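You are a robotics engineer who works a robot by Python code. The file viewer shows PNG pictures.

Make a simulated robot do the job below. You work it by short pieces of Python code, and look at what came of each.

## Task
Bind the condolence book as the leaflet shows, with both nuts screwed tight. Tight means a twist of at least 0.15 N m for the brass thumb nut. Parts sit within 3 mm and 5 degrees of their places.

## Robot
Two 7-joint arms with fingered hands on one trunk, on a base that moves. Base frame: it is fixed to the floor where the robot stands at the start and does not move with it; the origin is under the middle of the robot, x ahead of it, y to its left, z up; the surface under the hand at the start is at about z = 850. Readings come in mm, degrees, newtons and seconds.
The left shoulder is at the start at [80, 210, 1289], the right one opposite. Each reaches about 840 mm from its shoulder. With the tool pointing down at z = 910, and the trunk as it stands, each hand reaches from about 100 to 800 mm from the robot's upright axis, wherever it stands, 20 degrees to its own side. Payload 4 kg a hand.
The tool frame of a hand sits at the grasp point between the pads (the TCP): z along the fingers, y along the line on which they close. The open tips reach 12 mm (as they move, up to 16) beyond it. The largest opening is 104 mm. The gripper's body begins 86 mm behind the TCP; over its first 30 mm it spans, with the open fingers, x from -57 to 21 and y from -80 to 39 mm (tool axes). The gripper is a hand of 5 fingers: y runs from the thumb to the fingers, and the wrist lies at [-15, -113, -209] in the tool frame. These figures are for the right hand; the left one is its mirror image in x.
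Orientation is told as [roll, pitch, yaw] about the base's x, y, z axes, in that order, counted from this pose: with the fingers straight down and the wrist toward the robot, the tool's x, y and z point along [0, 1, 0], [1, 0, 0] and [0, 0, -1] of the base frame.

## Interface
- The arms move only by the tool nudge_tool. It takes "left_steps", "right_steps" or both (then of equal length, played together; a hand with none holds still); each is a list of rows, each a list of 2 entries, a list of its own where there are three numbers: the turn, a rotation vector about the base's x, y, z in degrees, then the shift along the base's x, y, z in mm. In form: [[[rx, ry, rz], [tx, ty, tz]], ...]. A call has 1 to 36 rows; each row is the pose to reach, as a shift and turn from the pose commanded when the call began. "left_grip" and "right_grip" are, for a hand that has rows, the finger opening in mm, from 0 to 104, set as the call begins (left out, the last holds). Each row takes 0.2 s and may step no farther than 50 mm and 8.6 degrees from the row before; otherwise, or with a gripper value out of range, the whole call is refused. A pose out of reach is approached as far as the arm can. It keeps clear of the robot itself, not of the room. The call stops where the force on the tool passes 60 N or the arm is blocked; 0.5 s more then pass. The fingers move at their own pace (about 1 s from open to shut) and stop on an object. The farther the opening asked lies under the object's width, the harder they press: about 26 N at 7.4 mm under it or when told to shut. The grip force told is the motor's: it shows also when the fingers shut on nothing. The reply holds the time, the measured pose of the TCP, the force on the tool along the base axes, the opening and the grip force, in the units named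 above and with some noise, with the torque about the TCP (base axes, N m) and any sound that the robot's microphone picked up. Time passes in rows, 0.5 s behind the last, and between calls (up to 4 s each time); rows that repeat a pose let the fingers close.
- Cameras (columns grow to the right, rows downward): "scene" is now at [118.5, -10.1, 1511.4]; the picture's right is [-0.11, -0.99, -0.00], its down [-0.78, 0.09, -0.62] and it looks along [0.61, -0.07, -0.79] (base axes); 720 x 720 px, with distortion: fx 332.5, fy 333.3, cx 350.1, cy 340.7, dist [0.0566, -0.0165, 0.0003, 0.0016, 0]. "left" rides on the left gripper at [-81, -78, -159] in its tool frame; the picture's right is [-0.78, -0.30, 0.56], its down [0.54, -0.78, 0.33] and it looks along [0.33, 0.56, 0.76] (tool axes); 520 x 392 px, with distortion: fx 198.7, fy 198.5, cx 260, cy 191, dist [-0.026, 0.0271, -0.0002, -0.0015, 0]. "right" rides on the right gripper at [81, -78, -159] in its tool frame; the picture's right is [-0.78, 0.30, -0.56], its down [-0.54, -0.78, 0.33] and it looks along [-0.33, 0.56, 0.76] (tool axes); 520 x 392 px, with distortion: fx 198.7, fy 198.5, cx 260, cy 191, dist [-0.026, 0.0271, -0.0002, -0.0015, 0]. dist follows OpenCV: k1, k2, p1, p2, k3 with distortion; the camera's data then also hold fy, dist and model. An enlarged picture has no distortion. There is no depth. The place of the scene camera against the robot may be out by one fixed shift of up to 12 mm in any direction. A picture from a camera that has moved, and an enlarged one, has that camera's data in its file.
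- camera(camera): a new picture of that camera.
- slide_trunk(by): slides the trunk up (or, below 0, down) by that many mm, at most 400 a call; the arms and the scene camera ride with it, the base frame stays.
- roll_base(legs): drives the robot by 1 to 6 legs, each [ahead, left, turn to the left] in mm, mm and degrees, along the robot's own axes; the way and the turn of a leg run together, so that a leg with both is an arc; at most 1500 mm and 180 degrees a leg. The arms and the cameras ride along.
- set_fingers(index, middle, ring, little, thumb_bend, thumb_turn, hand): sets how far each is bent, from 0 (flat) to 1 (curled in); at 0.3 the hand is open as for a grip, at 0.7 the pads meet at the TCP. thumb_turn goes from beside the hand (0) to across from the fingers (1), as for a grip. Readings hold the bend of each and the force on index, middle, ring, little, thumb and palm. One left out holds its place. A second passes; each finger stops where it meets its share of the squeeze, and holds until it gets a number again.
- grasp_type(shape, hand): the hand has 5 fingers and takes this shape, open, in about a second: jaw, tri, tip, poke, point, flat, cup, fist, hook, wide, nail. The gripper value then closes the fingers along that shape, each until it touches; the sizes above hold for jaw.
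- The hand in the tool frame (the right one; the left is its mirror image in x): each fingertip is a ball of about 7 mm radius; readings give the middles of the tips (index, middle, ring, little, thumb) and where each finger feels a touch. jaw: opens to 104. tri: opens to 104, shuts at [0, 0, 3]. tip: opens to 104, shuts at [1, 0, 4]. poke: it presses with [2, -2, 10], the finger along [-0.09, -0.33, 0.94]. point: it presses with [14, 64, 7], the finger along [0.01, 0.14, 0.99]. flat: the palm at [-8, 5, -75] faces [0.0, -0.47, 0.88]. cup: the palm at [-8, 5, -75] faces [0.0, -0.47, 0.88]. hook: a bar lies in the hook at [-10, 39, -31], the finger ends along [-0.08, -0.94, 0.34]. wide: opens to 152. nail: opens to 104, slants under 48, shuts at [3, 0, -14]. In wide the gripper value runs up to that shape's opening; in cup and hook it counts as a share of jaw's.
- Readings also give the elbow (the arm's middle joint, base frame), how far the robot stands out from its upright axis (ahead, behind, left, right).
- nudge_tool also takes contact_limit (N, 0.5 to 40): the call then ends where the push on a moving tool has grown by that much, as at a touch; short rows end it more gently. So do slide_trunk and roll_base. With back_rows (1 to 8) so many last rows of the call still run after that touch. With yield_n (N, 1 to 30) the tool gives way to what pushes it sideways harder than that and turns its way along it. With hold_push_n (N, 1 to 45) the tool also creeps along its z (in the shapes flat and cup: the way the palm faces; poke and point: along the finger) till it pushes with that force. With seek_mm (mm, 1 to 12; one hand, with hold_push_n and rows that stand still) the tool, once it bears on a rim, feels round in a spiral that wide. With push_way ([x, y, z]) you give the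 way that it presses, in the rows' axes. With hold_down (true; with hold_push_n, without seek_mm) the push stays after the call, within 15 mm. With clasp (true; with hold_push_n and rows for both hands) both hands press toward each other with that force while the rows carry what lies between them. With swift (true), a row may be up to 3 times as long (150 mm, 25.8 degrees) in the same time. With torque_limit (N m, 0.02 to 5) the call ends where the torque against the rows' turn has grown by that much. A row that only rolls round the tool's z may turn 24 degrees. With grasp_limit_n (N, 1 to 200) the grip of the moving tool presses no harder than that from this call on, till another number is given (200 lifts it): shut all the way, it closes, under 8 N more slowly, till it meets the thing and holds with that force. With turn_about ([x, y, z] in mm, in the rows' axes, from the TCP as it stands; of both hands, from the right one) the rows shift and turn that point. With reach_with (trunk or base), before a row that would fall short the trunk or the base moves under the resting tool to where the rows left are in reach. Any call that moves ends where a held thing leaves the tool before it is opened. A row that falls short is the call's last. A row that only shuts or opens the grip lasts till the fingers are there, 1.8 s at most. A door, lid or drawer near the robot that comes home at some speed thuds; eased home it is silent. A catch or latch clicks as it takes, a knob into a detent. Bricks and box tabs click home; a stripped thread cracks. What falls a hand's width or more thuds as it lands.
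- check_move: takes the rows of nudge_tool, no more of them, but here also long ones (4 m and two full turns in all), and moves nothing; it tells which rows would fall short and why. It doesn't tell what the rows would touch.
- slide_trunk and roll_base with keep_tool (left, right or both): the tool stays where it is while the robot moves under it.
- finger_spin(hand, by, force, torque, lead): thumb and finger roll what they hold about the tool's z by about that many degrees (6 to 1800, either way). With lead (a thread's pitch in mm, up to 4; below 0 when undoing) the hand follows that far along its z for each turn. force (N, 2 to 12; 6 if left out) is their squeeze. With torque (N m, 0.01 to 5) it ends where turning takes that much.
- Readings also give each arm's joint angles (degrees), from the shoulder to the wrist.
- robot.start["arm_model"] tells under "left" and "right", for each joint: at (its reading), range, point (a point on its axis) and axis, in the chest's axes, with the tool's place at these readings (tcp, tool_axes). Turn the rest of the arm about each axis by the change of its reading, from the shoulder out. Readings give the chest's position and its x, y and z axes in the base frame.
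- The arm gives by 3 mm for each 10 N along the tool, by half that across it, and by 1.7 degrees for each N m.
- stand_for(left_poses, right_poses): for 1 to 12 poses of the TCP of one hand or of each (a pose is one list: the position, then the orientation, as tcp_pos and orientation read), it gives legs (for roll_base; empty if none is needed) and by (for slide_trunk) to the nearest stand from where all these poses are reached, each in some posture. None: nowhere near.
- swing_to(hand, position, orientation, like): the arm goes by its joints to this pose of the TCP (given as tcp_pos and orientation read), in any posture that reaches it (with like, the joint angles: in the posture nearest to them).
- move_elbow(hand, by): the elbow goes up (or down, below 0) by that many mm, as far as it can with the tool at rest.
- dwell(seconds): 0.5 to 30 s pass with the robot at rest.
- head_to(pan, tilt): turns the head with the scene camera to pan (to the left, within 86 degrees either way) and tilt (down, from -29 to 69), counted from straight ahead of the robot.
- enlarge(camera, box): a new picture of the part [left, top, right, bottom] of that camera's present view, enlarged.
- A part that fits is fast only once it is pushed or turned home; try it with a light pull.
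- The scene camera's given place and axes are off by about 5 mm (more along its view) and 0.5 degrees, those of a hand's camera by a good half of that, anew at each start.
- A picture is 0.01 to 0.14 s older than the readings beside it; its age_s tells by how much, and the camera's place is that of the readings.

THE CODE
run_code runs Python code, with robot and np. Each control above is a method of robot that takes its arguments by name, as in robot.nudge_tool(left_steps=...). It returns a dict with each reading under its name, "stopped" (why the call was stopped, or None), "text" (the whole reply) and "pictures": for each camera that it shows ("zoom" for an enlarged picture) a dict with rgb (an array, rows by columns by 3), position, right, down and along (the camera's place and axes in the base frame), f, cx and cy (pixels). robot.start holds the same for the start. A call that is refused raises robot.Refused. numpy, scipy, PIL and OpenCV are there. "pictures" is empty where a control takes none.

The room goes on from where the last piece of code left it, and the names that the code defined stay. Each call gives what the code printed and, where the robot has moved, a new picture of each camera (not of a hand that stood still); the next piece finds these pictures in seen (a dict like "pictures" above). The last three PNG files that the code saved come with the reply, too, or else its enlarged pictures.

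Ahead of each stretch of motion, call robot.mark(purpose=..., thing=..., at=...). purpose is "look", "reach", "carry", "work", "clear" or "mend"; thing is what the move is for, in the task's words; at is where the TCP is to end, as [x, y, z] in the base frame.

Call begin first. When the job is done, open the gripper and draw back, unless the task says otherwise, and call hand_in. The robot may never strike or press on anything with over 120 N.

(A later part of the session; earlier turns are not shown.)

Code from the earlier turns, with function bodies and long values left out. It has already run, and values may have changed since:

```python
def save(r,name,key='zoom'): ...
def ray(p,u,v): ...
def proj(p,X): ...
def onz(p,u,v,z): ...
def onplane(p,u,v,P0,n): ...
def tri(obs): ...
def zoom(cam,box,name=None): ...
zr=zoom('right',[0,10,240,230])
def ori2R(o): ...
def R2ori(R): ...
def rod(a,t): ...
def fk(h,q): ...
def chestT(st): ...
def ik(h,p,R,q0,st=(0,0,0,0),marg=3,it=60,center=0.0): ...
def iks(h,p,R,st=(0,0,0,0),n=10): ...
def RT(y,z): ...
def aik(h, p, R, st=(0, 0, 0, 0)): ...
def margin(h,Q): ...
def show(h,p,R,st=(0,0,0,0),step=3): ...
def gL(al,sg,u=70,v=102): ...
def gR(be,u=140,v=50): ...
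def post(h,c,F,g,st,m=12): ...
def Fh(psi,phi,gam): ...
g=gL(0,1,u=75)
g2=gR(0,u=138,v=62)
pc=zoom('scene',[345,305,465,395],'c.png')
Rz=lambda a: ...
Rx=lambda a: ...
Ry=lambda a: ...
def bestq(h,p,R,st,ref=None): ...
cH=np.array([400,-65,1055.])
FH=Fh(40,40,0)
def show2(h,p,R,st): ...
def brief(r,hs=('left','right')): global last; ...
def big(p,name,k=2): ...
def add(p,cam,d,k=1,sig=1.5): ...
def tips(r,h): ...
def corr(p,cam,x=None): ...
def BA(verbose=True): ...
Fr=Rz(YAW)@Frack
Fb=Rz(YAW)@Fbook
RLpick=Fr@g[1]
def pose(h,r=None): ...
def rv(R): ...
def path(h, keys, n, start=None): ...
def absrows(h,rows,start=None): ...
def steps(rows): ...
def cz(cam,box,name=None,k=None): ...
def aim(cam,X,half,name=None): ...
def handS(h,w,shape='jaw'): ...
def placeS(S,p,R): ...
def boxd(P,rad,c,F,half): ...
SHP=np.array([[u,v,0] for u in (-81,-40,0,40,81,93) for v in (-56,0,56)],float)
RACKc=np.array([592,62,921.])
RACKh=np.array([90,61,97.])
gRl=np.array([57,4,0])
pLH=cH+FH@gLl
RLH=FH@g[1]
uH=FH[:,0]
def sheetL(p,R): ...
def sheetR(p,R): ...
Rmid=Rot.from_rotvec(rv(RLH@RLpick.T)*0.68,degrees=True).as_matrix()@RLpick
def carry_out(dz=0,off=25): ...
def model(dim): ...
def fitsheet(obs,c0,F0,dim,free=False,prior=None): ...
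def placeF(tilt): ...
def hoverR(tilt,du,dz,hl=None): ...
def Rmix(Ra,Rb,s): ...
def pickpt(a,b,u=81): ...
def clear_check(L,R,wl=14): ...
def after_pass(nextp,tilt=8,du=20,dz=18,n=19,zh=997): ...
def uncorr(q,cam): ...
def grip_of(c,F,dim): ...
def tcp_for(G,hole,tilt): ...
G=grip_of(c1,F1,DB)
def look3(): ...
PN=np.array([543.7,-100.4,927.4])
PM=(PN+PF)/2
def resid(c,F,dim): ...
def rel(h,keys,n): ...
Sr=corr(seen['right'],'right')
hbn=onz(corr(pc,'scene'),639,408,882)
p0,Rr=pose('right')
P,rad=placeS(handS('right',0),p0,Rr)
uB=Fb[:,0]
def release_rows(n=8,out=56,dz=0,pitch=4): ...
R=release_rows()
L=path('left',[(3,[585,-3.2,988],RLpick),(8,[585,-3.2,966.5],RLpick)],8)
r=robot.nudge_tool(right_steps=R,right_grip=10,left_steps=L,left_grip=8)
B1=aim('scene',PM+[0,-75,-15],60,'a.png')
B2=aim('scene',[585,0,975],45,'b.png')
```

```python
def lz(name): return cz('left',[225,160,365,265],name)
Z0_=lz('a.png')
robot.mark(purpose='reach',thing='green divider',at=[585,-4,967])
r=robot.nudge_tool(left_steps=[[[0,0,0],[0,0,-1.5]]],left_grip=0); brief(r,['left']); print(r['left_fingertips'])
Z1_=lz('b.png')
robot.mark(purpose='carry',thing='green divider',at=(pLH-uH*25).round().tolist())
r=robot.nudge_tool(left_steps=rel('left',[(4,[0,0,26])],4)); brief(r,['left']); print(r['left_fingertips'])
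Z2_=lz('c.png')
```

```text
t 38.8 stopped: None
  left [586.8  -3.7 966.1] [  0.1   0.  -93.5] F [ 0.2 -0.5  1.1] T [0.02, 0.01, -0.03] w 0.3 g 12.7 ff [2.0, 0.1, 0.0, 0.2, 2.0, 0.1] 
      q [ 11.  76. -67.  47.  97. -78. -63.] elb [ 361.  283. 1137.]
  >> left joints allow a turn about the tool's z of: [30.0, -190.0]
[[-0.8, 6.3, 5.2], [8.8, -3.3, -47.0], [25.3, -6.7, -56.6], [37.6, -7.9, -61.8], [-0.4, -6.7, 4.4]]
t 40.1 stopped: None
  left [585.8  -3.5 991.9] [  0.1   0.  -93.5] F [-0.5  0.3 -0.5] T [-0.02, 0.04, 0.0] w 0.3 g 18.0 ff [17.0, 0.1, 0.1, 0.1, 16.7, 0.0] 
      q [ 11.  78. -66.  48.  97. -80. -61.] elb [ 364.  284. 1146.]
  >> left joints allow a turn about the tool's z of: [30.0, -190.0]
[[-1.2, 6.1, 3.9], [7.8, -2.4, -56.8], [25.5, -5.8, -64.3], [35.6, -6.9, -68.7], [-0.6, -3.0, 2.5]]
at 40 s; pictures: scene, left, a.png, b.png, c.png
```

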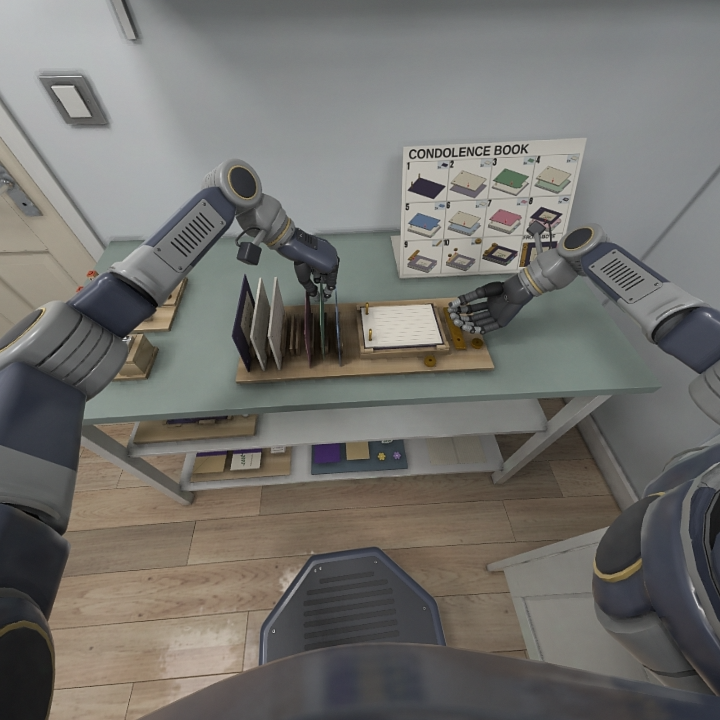

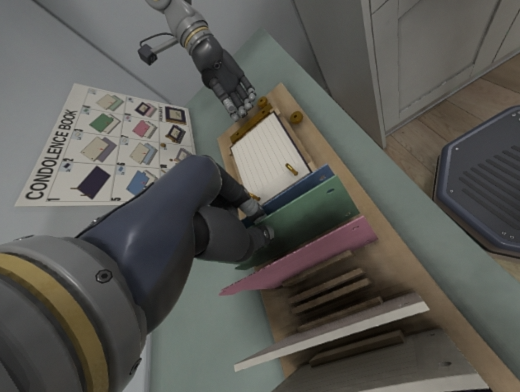

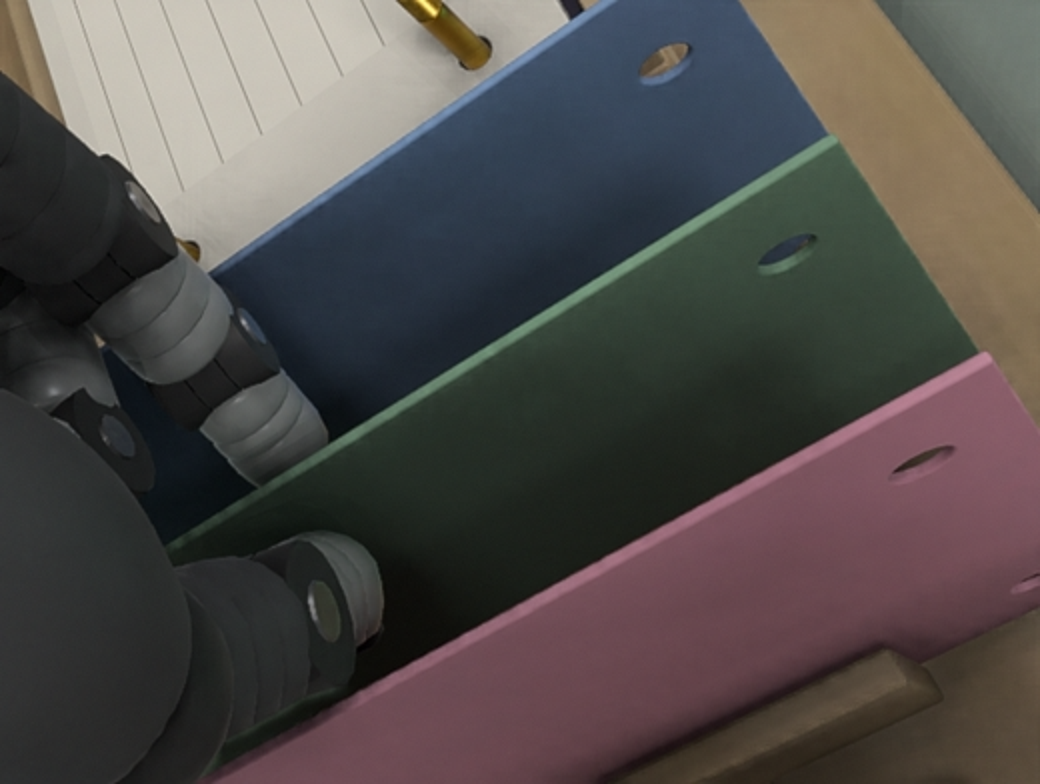

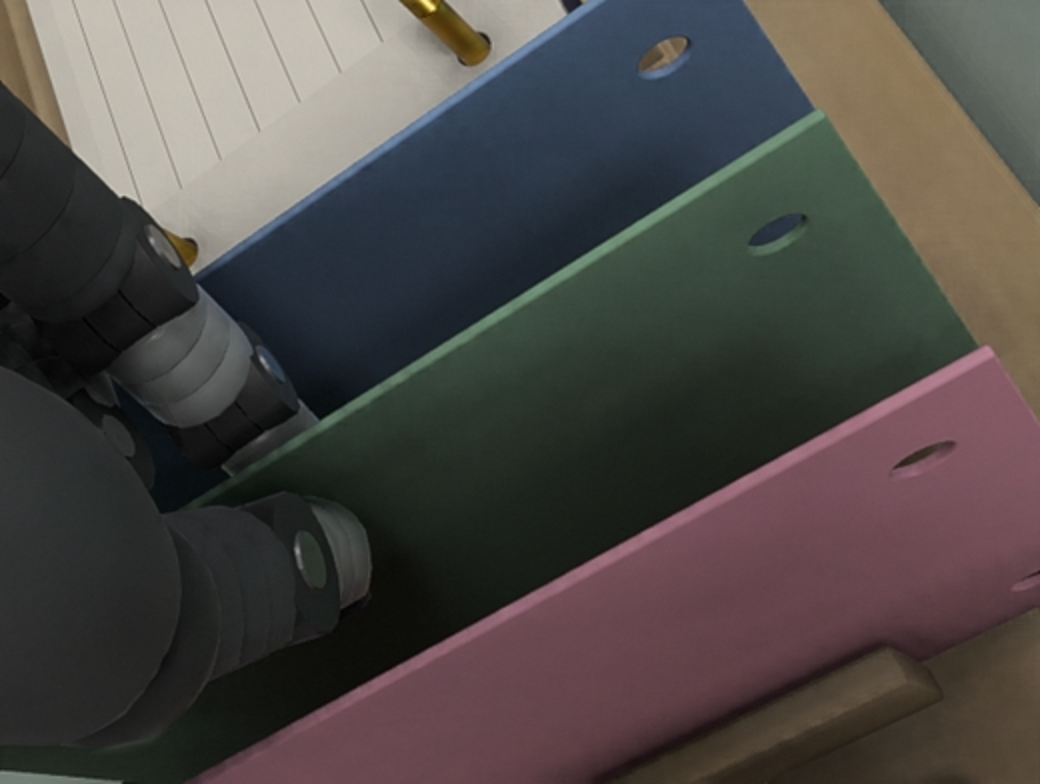

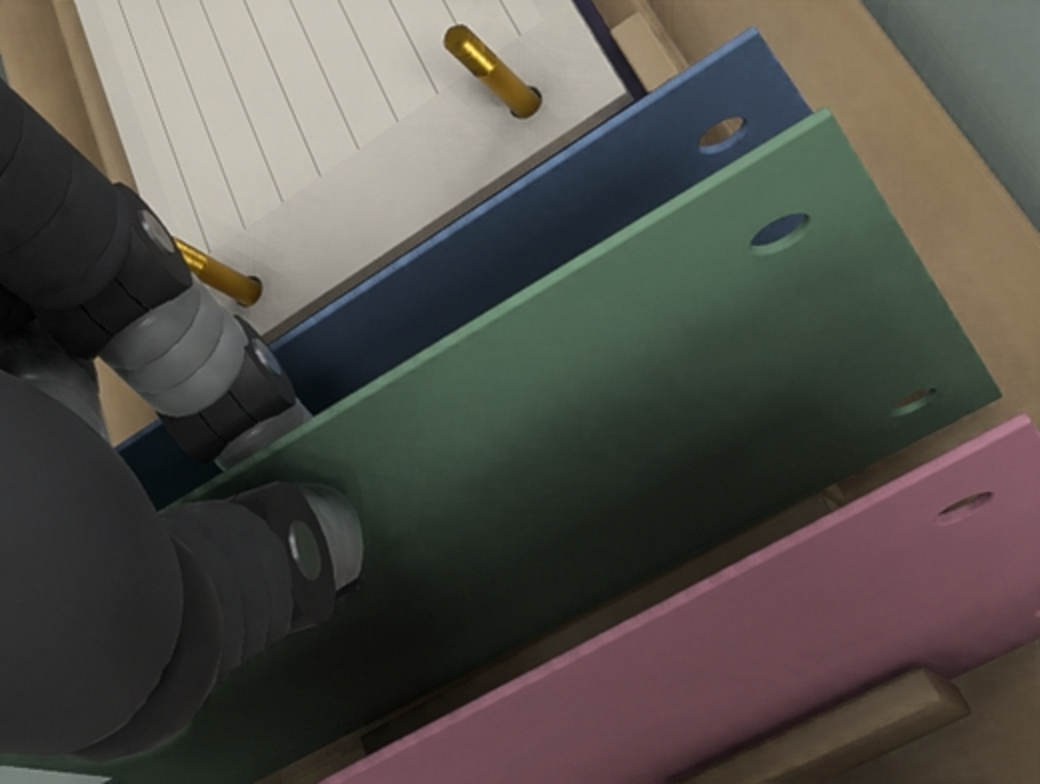

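```python
cH2=cH-uH*25
def to_pass(lifted=False,depth=10,roll=4,dz=0,ug=57,show=True):
    p0,Rr=pose('left'); pr,Rq=pose('right'); z0=p0[2]-(26 if lifted else 0)
    pL=cH2+FH@np.array([0.5,56.5-depth,0]); pR=cH2+FH@np.array([ug,4,0]); RR=FH@Rx(roll)@g2[1]
    k=0 if lifted else 2
    keys=([] if lifted else [(3,p0+[0,0,28],Rr)])+[(6+k,np.r_[p0[:2]+[-28,1.6],z0+135+dz],Rr),(13+k,[450,p0[1]*0.4+8,1105+dz],Rmid),(19+k,pL,RLH)]
    n=23+k
    L=path('left',keys,n)
    R=path('right',[(4+k,pr,Rq),(11+k,[535,-235,1020],Rmix(Rq,RR,0.45)),(18+k,pR+uH*66,RR),(n,pR,RR)],n)
    if show:
        out=[]
        for (p,Rl),(p2,R2) in zip(absrows('left',L),absrows('right',R)):
            F=Rl@g[1].T; c=p-F@np.array([0.5,56.5-depth,0]); P,rad=placeS(handS('right',34),p2,R2); Pl,rl=placeS(handS('left',0,'tip'),p,Rl)
            out.append([boxd(P,rad,c,F,np.array([93,56,3])),boxd(SHP@F.T+c,3,RACKc,Fr,RACKh),boxd(P,rad,RACKc,Fr,RACKh),(np.linalg.norm(P[:,None]-Pl[None],axis=2)-rad[:,None]-rl[None]).min(),(P[:,2]-rad).min()])
        print('sheet-right, sheet-rack, right-rack, hands, right lowest'); print(np.array(out).T.round().astype(int)); print(steps(L),steps(R))
    return L,R,pL,pR
L,R,pL,pR=to_pass(lifted=True); print(robot.check_move(left_steps=L,right_steps=R)['text'])
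```

```text
sheet-right, sheet-rack, right-rack, hands, right lowest
[[261 261 261 261 261 258 249 236 214 186 160 136 114  90  67  48  34  24  16  13  13  14  14]
 [-34 -34 -34 -16   4  13  14  14  14  17  22  34  47  58  75  93 102 109 112 112 112 112 112]
 [232 232 232 232 231 228 223 218 209 198 187 175 160 144 128 111  97  86  77  70  64  61  61]
 [240 247 257 268 275 272 262 253 241 231 223 214 202 185 163 136 113  95  83  72  62  52  48]
 [886 886 886 886 889 897 908 921 934 945 953 958 964 971 977 983 987 988 988 988 988 988 988]]
(np.float64(26.7), np.float64(7.0)) (np.float64(21.0), np.float64(7.8))
every row is in reach
left fingertips at the last pose, as now bent (base frame): [[394.0, -31.0, 1091.0], [431.0, -1.0, 1132.0], [449.0, -7.0, 1135.0], [460.0, -11.0, 1138.0], [400.0, -25.0, 1086.0]]
right fingertips at the last pose, as now bent (base frame): [[431.0, -70.0, 1056.0], [425.0, -78.0, 1042.0], [421.0, -86.0, 1028.0], [427.0, -102.0, 1015.0], [417.0, -89.0, 1066.0]]
at 40 s; pictures: scene
```

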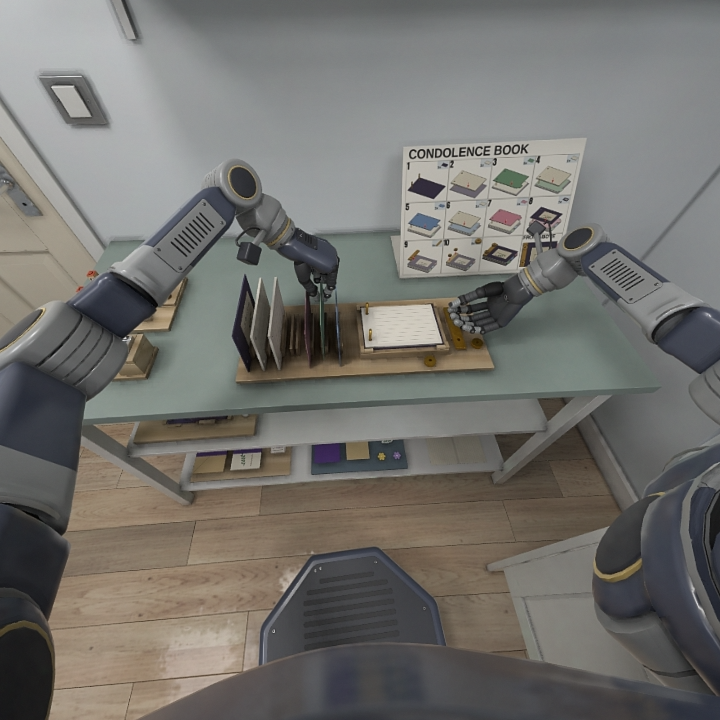

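```python
def to_pass(lifted=False,depth=10,roll=4,dz=0,ug=57,hv=56.5):
    p0,Rr=pose('left'); pr,Rq=pose('right'); z0=p0[2]-(26 if lifted else 0)
    pL=cH2+FH@np.array([0.5,hv-depth,0]); pR=cH2+FH@np.array([ug,4,0]); RR=FH@Rx(roll)@g2[1]
    k=0 if lifted else 2
    keys=([] if lifted else [(3,p0+[0,0,28],Rr)])+[(6+k,np.r_[p0[:2]+[-28,1.6],z0+135+dz],Rr),(13+k,[450,p0[1]*0.4+8,1105+dz],Rmid),(19+k,pL,RLH)]
    n=23+k
    L=path('left',keys,n)
    R=path('right',[(2,pr+[-3,2,18],Rq),(10+k,[535,-235,1020],Rmix(Rq,RR,0.45)),(18+k,pR+uH*66,RR),(n,pR,RR)],n)
    return L,R,pL,pR
L,R,pL,pR=to_pass(lifted=True); print(steps(L),steps(R))
robot.mark(purpose='carry',thing='green divider',at=pL.round().tolist())
r=robot.nudge_tool(left_steps=L,right_steps=R,right_grip=40); brief(r)
B1=aim('scene',cH2,100,'a.png'); B3=aim('right',pR,80,'c.png')
```

```text
(np.float64(26.7), np.float64(7.0)) (np.float64(18.3), np.float64(6.8))
t 45.2 stopped: None
  left [ 399.5  -26.1 1090.9] [  -0.4  -40.2 -129.6] F [-1.  -0.3  0.4] T [0.04, -0.03, -0.01] w 0.3 g 18.1 ff [17.0, 0.0, 0.1, 0.1, 17.2, 0.1] 
      q [  17.   62.  -52.   67.  127. -100.  -72.] elb [ 321.  300. 1067.]
  right [ 425.   -81.5 1058.5] [89.5 36.2 49.8] F [-0.6  0.2  0.5] T [0.0, 0.03, -0.02] w 38.4 g 0.2 ff [0.0, 0.1, 0.0, 0.0, 0.1, 0.1] 
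      q [ 47.  64. -77.  74. 130. -88.  35.] elb [ 247. -420. 1085.]
  >> left joints allow a turn about the tool's z of: [50.0, -260.0]
  >> right joints allow a turn about the tool's z of: [80.0, -100.0]
at 45 s; pictures: scene, right, left, a.png, c.png
```

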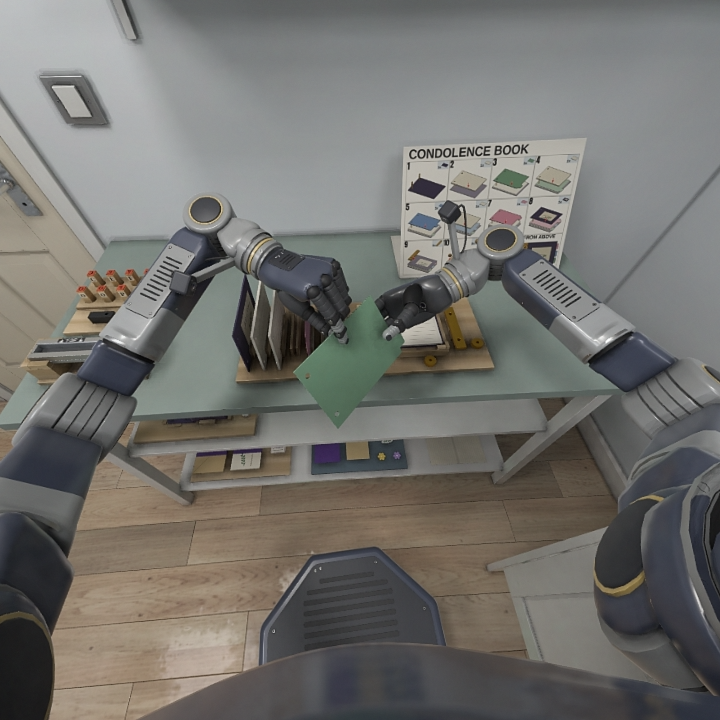

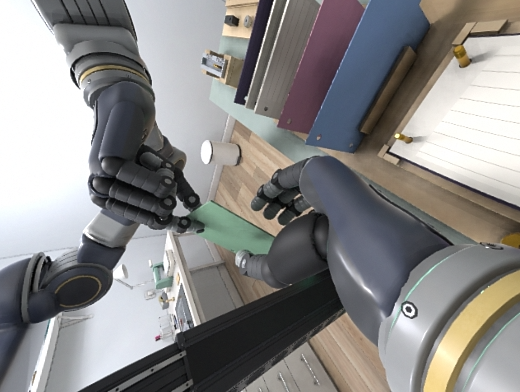

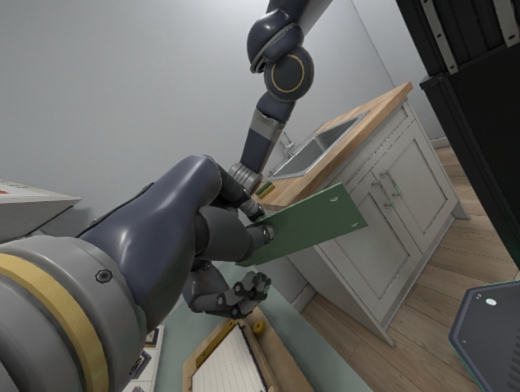

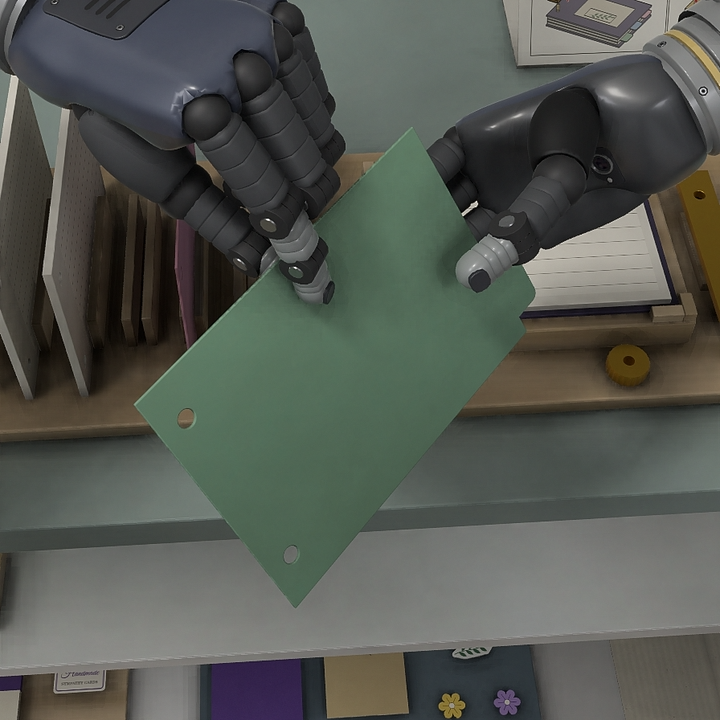

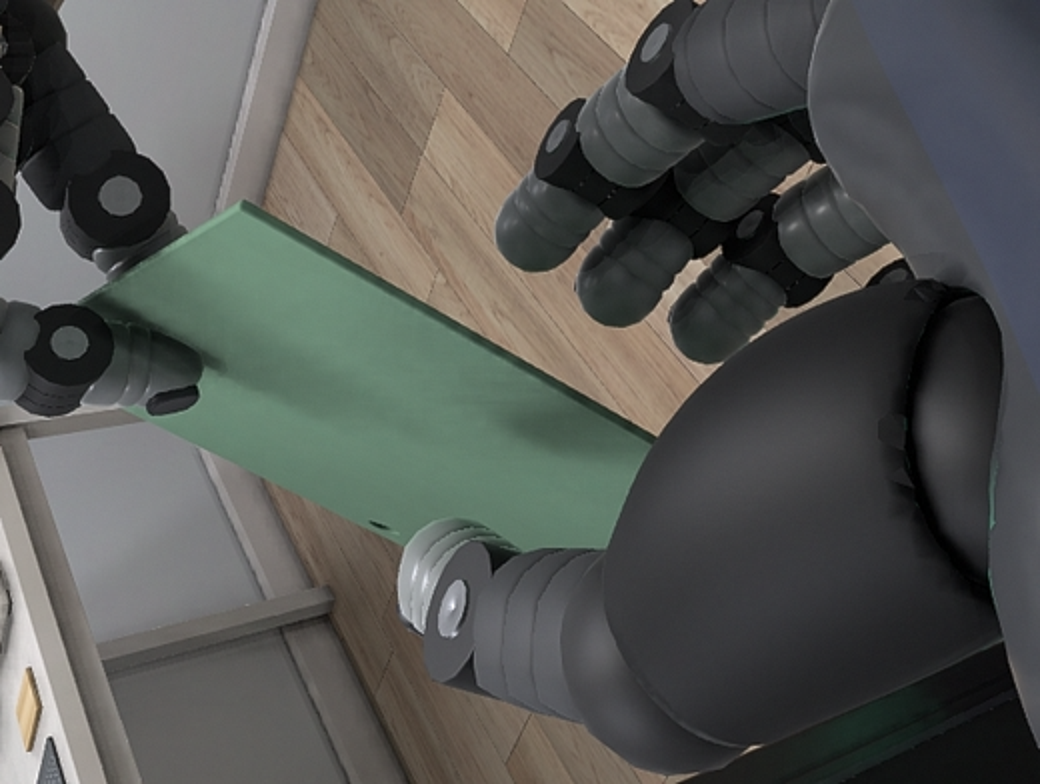

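```python
DD=[162.5,113,1.6,11.5,76]
c0,F0=sheetR(*pose('right'))
SL=corr(seen['left'],'left')
c1,F1,_=fitsheet([(B1,1,dict(TS=(136,404),TF=(413,127),BS=(297,607),HT=(186,418),HB=(291,554))),(B3,2,dict(TF=(241,207),HB=(380,525))),(SL,1,dict(TS=(342,183),BS_=(367.5,223.5)))],c0,F0,DD)
print('TCP in sheet',(pose('right')[0]-c1)@F1,'left',(pose('left')[0]-c1)@F1)
```

```text
fit rms 1.3 shift(local) [ 1.1  0.9 -1.8] rot(local) [ 0.7 -6.9 -0.3] dim [162.5 113.    1.6  11.5  76. ]
TCP in sheet [55.7  3.4 -5. ] left [ 0.8 45.  -0.6]
at 45 s; pictures: none, as the robot has not moved
```

```python
pR=c1+F1@gRl; RR=F1@Rx(4)@g2[1]
robot.mark(purpose='reach',thing='green divider',at=pR.round().tolist())
r=robot.nudge_tool(right_steps=path('right',[(2,pR,RR)],6),right_grip=0); brief(r,['right'])
G0=G
def after_pass(nextp,G,tilt=9,du=16,dz=12,n=19,zh=997):
    pl,Rl=pose('left'); pr,Rr=pose('right'); pT,RT_=tcp_for(G,PM+uB*du+[0,0,dz],tilt)
    L=path('left',[(1,pl,Rl),(4,pl-Rl[:,2]*32,Rl),(12,[(pl[0]+nextp[0])/2+30,nextp[1]*0.7+20,1085],Rmix(Rl,RLpick,0.68)),(n,[nextp[0],nextp[1],zh],RLpick)],n)
    R=path('right',[(3,pr,Rr),(11,[0.45*pr[0]+0.55*pT[0],0.25*pr[1]+0.75*pT[1],1030],Rmix(Rr,RT_,0.6)),(n,pT,RT_)],n)
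    return L,R,pT
if r['right_finger forces'][4]>15:
    L,R,pT=after_pass(np.array([589,91.5]),G0,dz=16); print(steps(L),steps(R)); clear_check(L,R)
    robot.mark(purpose='carry',thing='green divider',at=pT.round().tolist())
    r=robot.nudge_tool(left_steps=L,right_steps=R,left_grip=12); brief(r)
    B1,B2,B3=look3()
```

```text
t 47.5 stopped: None
  right [ 423.2  -86.7 1060.3] [85.4 30.9 41.8] F [-1.7  1.2  1. ] T [0.01, 0.0, -0.03] w 0.0 g 26.3 ff [15.6, 3.6, 3.8, 0.0, 23.3, 0.1] 
      q [ 54.  62. -77.  81. 128. -82.  34.] elb [ 218. -433. 1074.]
  >> right joints allow a turn about the tool's z of: [90.0, -100.0]
(np.float64(22.9), np.float64(6.2)) (np.float64(24.9), np.float64(7.4))
sheet-left, sheet-rack, left-rack, right-rack, hands, right lowest
[[  1   2   6  14  20  28  35  46  70  95 114 127 139 149 157 163 167 169 169]
 [119 119 119 119 118 118 113 102  88  72  62  55  53  49  52  58  63  67  68]
 [122 126 133 136 132 125 118 110 104  98  94  89  80  67  50  34  19   8   4]
 [ 76  76  76  79  86  99 112 129 144 157 166 171 176 181 186 190 193 195 196]
 [ 49  53  62  75  94 119 149 181 213 240 257 267 275 280 285 288 290 291 291]
 [999 999 999 998 995 990 986 981 977 973 970 965 958 950 941 934 927 922 920]]
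t 52.4 stopped: None
  left [590.4  91.9 996.8] [ -0.3  -0.2 -93.6] F [ 0.2 -0.5  0.1] T [-0.02, -0.01, -0.03] w 14.1 g 0.1 ff [0.0, 0.1, 0.0, 0.0, 0.1, 0.1] 
      q [ 21.  77. -64.  49.  97. -87. -69.] elb [ 344.  331. 1146.]
  right [ 574.6 -242.3  963.5] [ 32.3  78.2 -60.1] F [1.2 0.2 0. ] T [-0.01, 0.02, 0.03] w 0.0 g 26.4 ff [16.2, 3.0, 3.5, 0.1, 22.6, 0.0] 
      q [ 53.  76. -89.  54. 122. -78.  83.] elb [ 236. -458. 1147.]
  >> left joints allow a turn about the tool's z of: [40.0, -210.0]
  >> right joints allow a turn about the tool's z of: [40.0, -140.0]
at 52 s; pictures: scene, right, left, a.png, b.png, c.png
```

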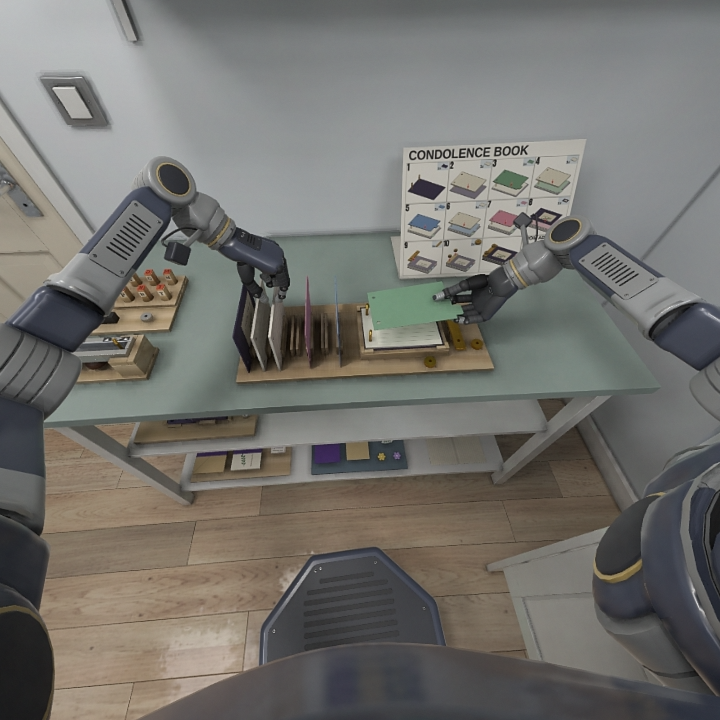

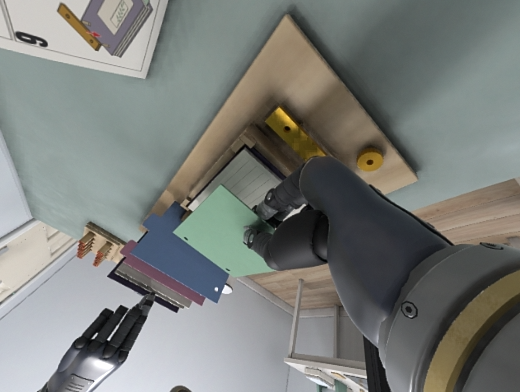

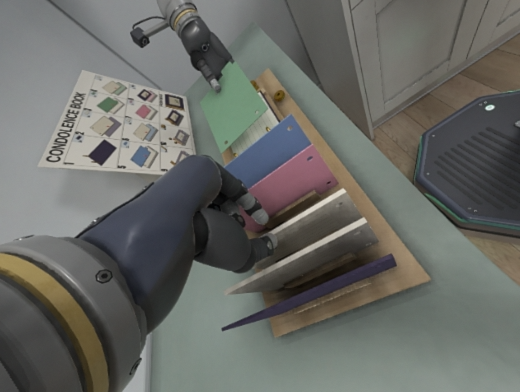

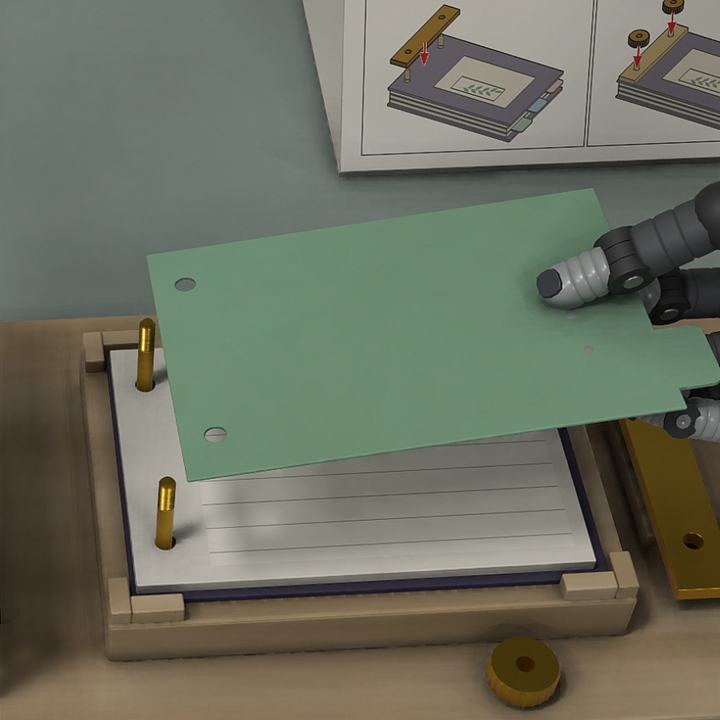

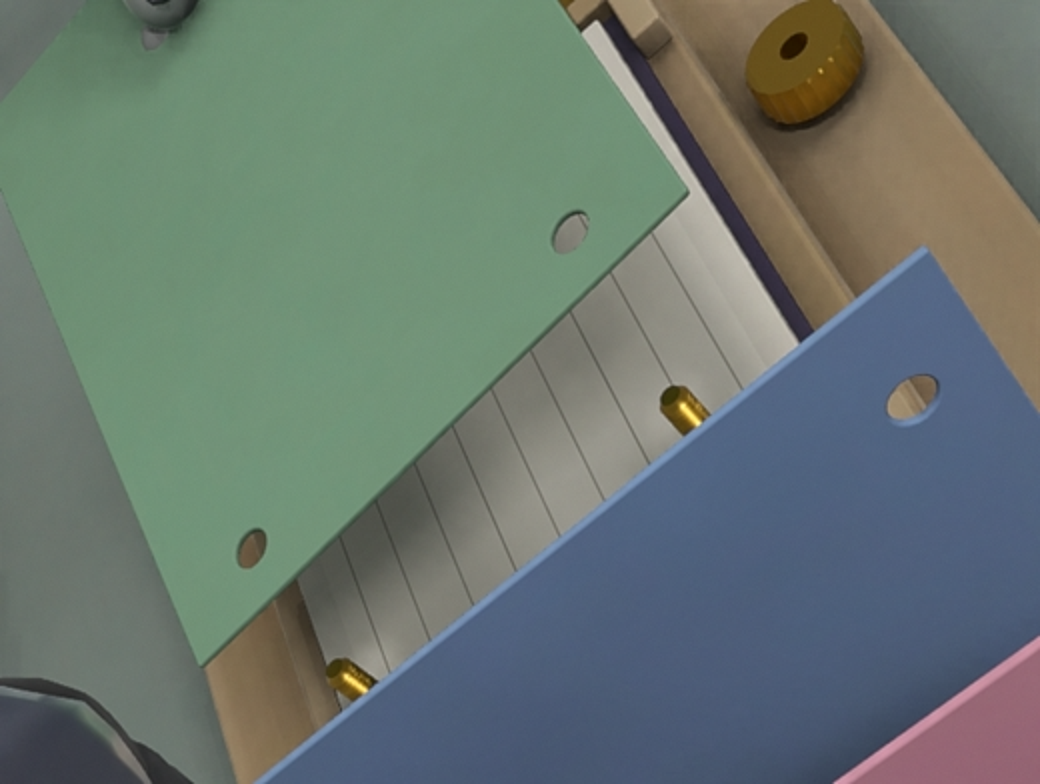

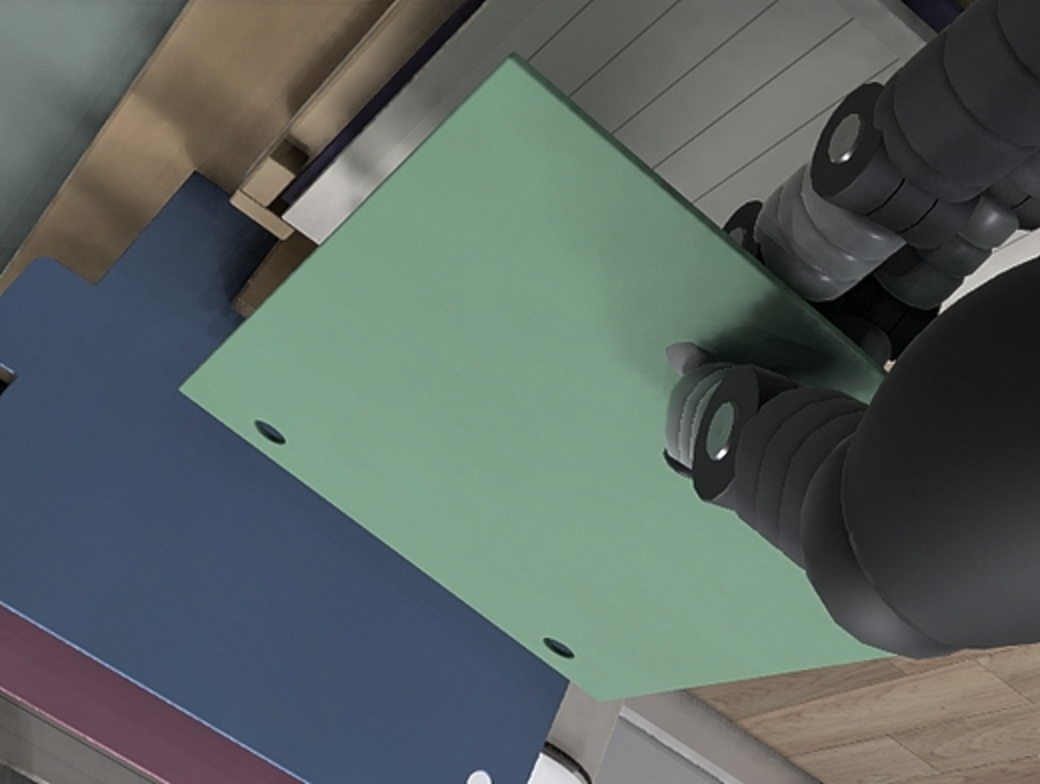

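```python
def T2(a,b): return tri([(B1,*a),(B2,b[0]/2-.25,b[1]/2-.25)])
pn,e1=T2((167,479),(672,395)); pf,e2=T2((147,321),(336,667)); hn,e3=T2((215.5,435),(570,232)); hf,e4=T2((185,285),(251,548))
print(pn,pf,hn,hf,e1,e2,e3,e4)
c0,F0=sheetR(*pose('right'))
c1,F1,d=fitsheet([(B1,1,dict(TS=(147,256),TF=(593,188),BF=(687,408),BS=(188,480),HT=(185,285),HB=(215.5,435))),(B2,2,dict(TS=(201,664),BS=(688,190),HT=(251,548),HB=(570,232))),(B3,2,dict(TS=(179,389),TF=(511,56),BS=(601,701),HT=(270,432),HB=(558,648)))],c0,F0,DD,free=True)
resid(c1,F1,d); print(hn-pn,hf-pf)
```

```text
[ 544.4 -101.   927.2] [ 620.6 -105.1  926.9] [ 540.6 -115.7  953.5] [ 616.9 -117.6  948.2] [0.3, 0.3] [0.3, 0.3] [0.9, 0.9] [0.8, 0.8]
fit rms 2.12 shift(local) [ -2.1  -4.1 -33.3] rot(local) [-9.9  3.2  1.3] dim [162.9 113.1  82.   11.6  75.9]
near hole - tip [ -9.5 -23.6 -54. ]  far hole - tip [-10.  -22.3 -58.9]  rot [-3.6 -6.8  1.5]
[ -3.9 -14.7  26.3] [ -3.7 -12.5  21.4]
at 52 s; pictures: none, as the robot has not moved
```

```python
PN,PF=pn,pf; PM=(PN+PF)/2
c1,F1,d=fitsheet([(B1,1,dict(TS=(147,256),TF=(593,188),BF=(687,408),BS=(188,480),HT=(185,285),HB=(215.5,435))),(B2,2,dict(TS=(201,664),BS=(688,190),HT=(251,548),HB=(570,232))),(B3,2,dict(TS=(179,389),TF=(511,56),BS=(601,701),HT=(270,432),HB=(558,648)))],c0,F0,DD)
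resid(c1,F1,DD)
def holes_fix(c,F,dim,hn,hf):
    # shift the fitted sheet so that its holes agree with those triangulated in the same views as the posts
    M=model(dim); e=(hn+hf)/2-(c+F@(M['HB']+M['HT'])/2); print('fix',e); return c+e
def over_posts(c,F,dim,tilt,name,h=3,n=6):
    global G
    G=grip_of(c,F,dim); pT,RT_=tcp_for(G,PM+[0,0,h],tilt); print('target',pT)
    rows=path('right',[(n-2,[pT[0],pT[1],pT[2]+4],RT_),(n,pT,RT_)],n)
    robot.mark(purpose='carry',thing=name,at=(pT-[0,0,14]).round().tolist())
    r=robot.nudge_tool(right_steps=rows); brief(r,['right']); return r
c1=holes_fix(c1,F1,DD,hn,hf)
r=over_posts(c1,F1,DD,11,'green divider')
B1,B2,B3=look3()
```

```text
fit rms 2.14 shift(local) [0.1 2.8 6.2] rot(local) [-9.9  3.2  1.3] dim [162.5 113.    1.6  11.5  76. ]
near hole - tip [ -4.8 -13.7  25.7]  far hole - tip [ -5.2 -12.3  21.2]  rot [-3.6 -6.8  1.5]
fix [ 1.1 -0.8 -1.2]
target [ 574.9 -227.   953.4]
t 53.9 stopped: None
  right [ 577.  -228.6  953.9] [ 35.2  72.7 -58.2] F [-0.4 -0.4  0.8] T [0.01, -0.01, -0.04] w 0.0 g 26.3 ff [16.2, 3.1, 3.5, 0.1, 22.4, 0.0] 
      q [ 55.  76. -91.  62. 117. -70.  87.] elb [ 233. -461. 1147.]
  >> right joints allow a turn about the tool's z of: [50.0, -140.0]
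at 54 s; pictures: scene, right, a.png, b.png, c.png
```

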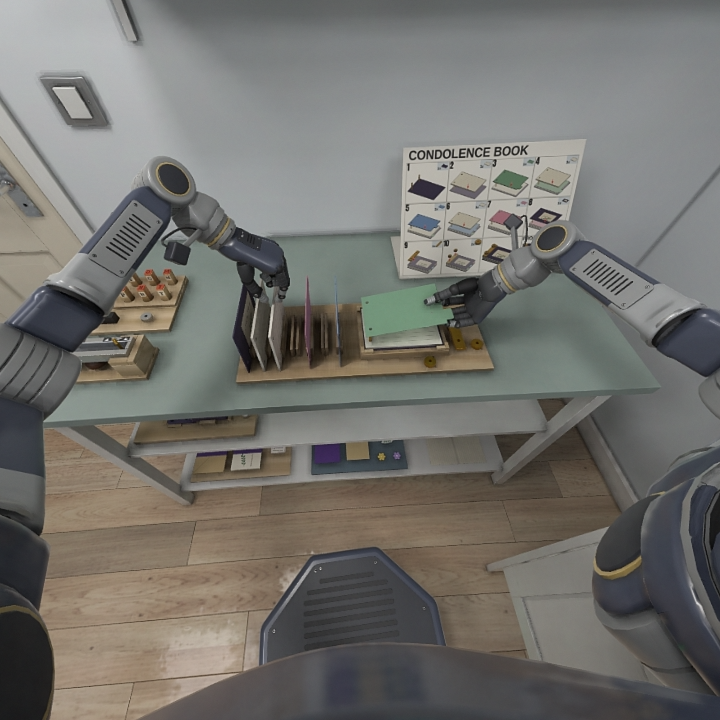

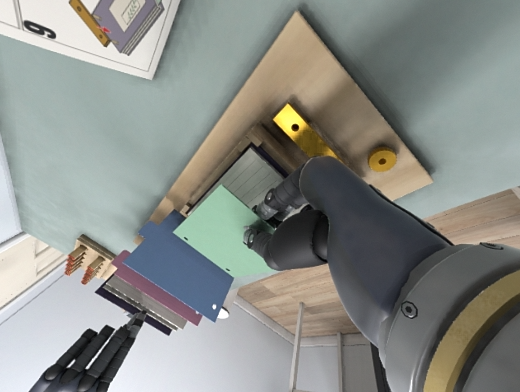

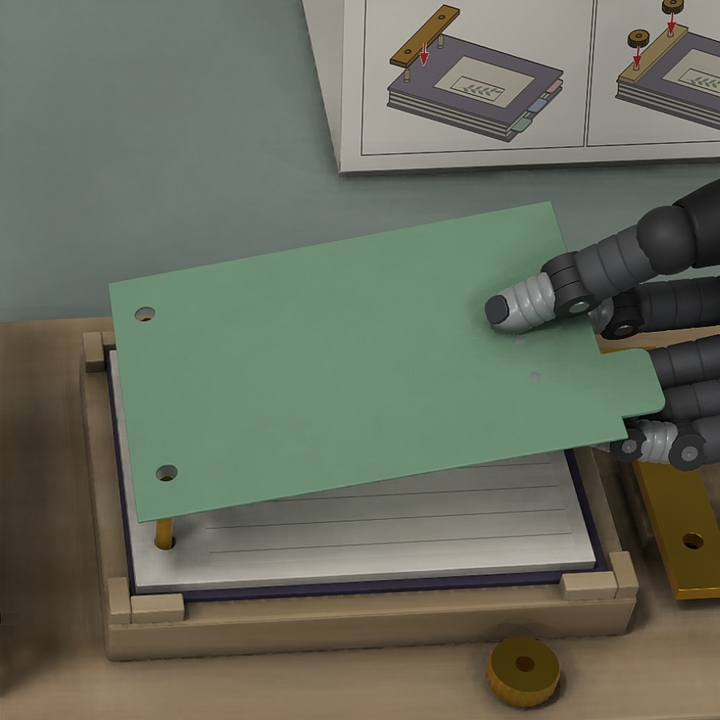

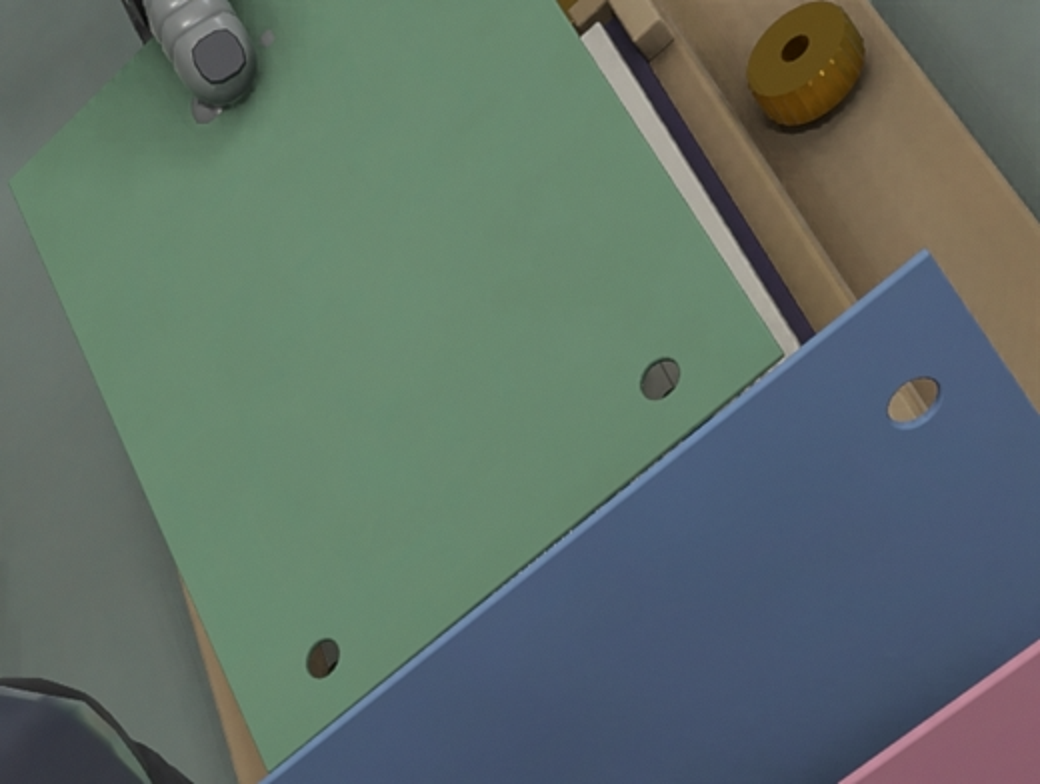

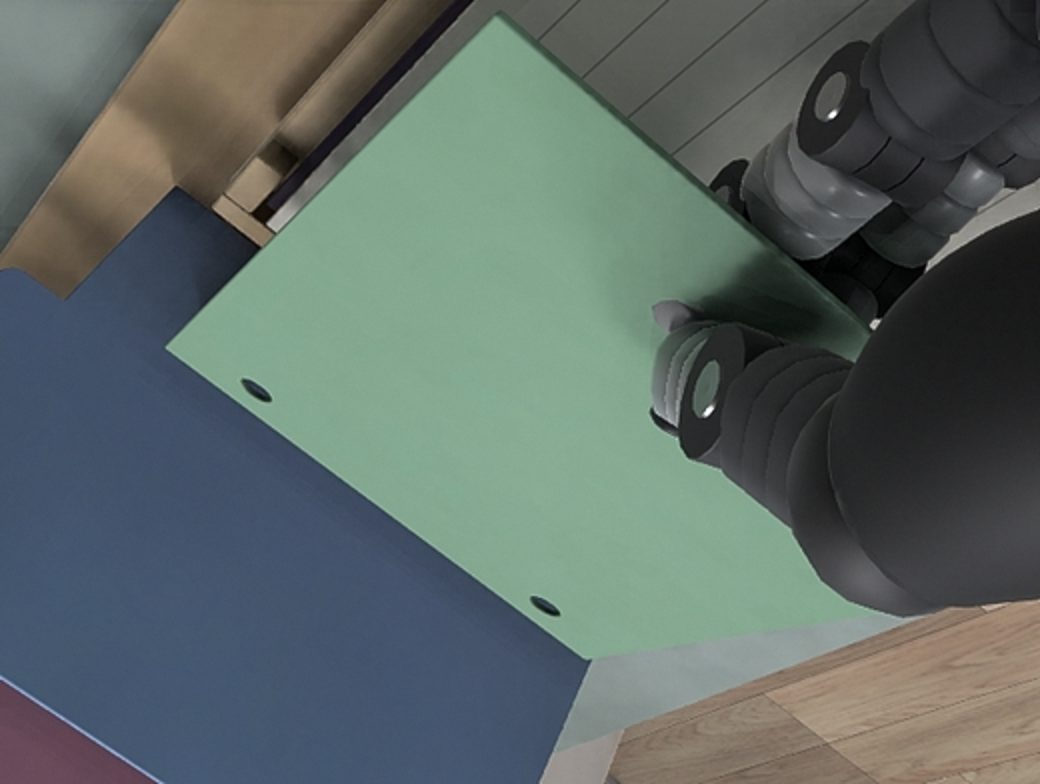

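```python
def lower(hn,hf,ztcp,name,n=6):
    d=((hn-PN)+(hf-PF))/2; print('near',hn-PN,'far',hf-PF)
    if np.abs(d[:2]).max()>3.5 or np.abs((hn-PN)-(hf-PF))[:2].max()>1.6: print('too far off'); return None
    p0,_=pose('right'); dz=ztcp-p0[2]
    robot.mark(purpose='carry',thing=name,at=[round(p0[0]-d[0]),round(p0[1]-d[1]),ztcp])
    r=robot.nudge_tool(right_steps=rel('right',[(1,[-d[0],-d[1],-1.0]),(n,[-d[0],-d[1],dz])],n),contact_limit=3); brief(r,['right']); return r
hn,e3=T2((166.5,473),(660,379)); hf,e4=T2((145,314),(323,658)); print(e3,e4)
r=lower(hn,hf,937,'green divider')
B1,B2,B3=look3()
```

```text
[0.7, 0.7] [0.5, 0.5]
near [-0.4  0.3  4.4] far [-0.2  0.9  4.3]
t 55.6 stopped: None
  right [ 576.2 -227.7  937.3] [ 35.1  72.7 -58.1] F [ 0.3  0.3 -0.6] T [-0.03, 0.0, -0.04] w 0.0 g 26.1 ff [17.1, 2.3, 3.7, 0.0, 22.9, 0.0] 
      q [ 54.  75. -92.  60. 117. -69.  85.] elb [ 230. -454. 1144.]
  >> right joints allow a turn about the tool's z of: [50.0, -140.0]
at 56 s; pictures: scene, right, a.png, b.png, c.png
```

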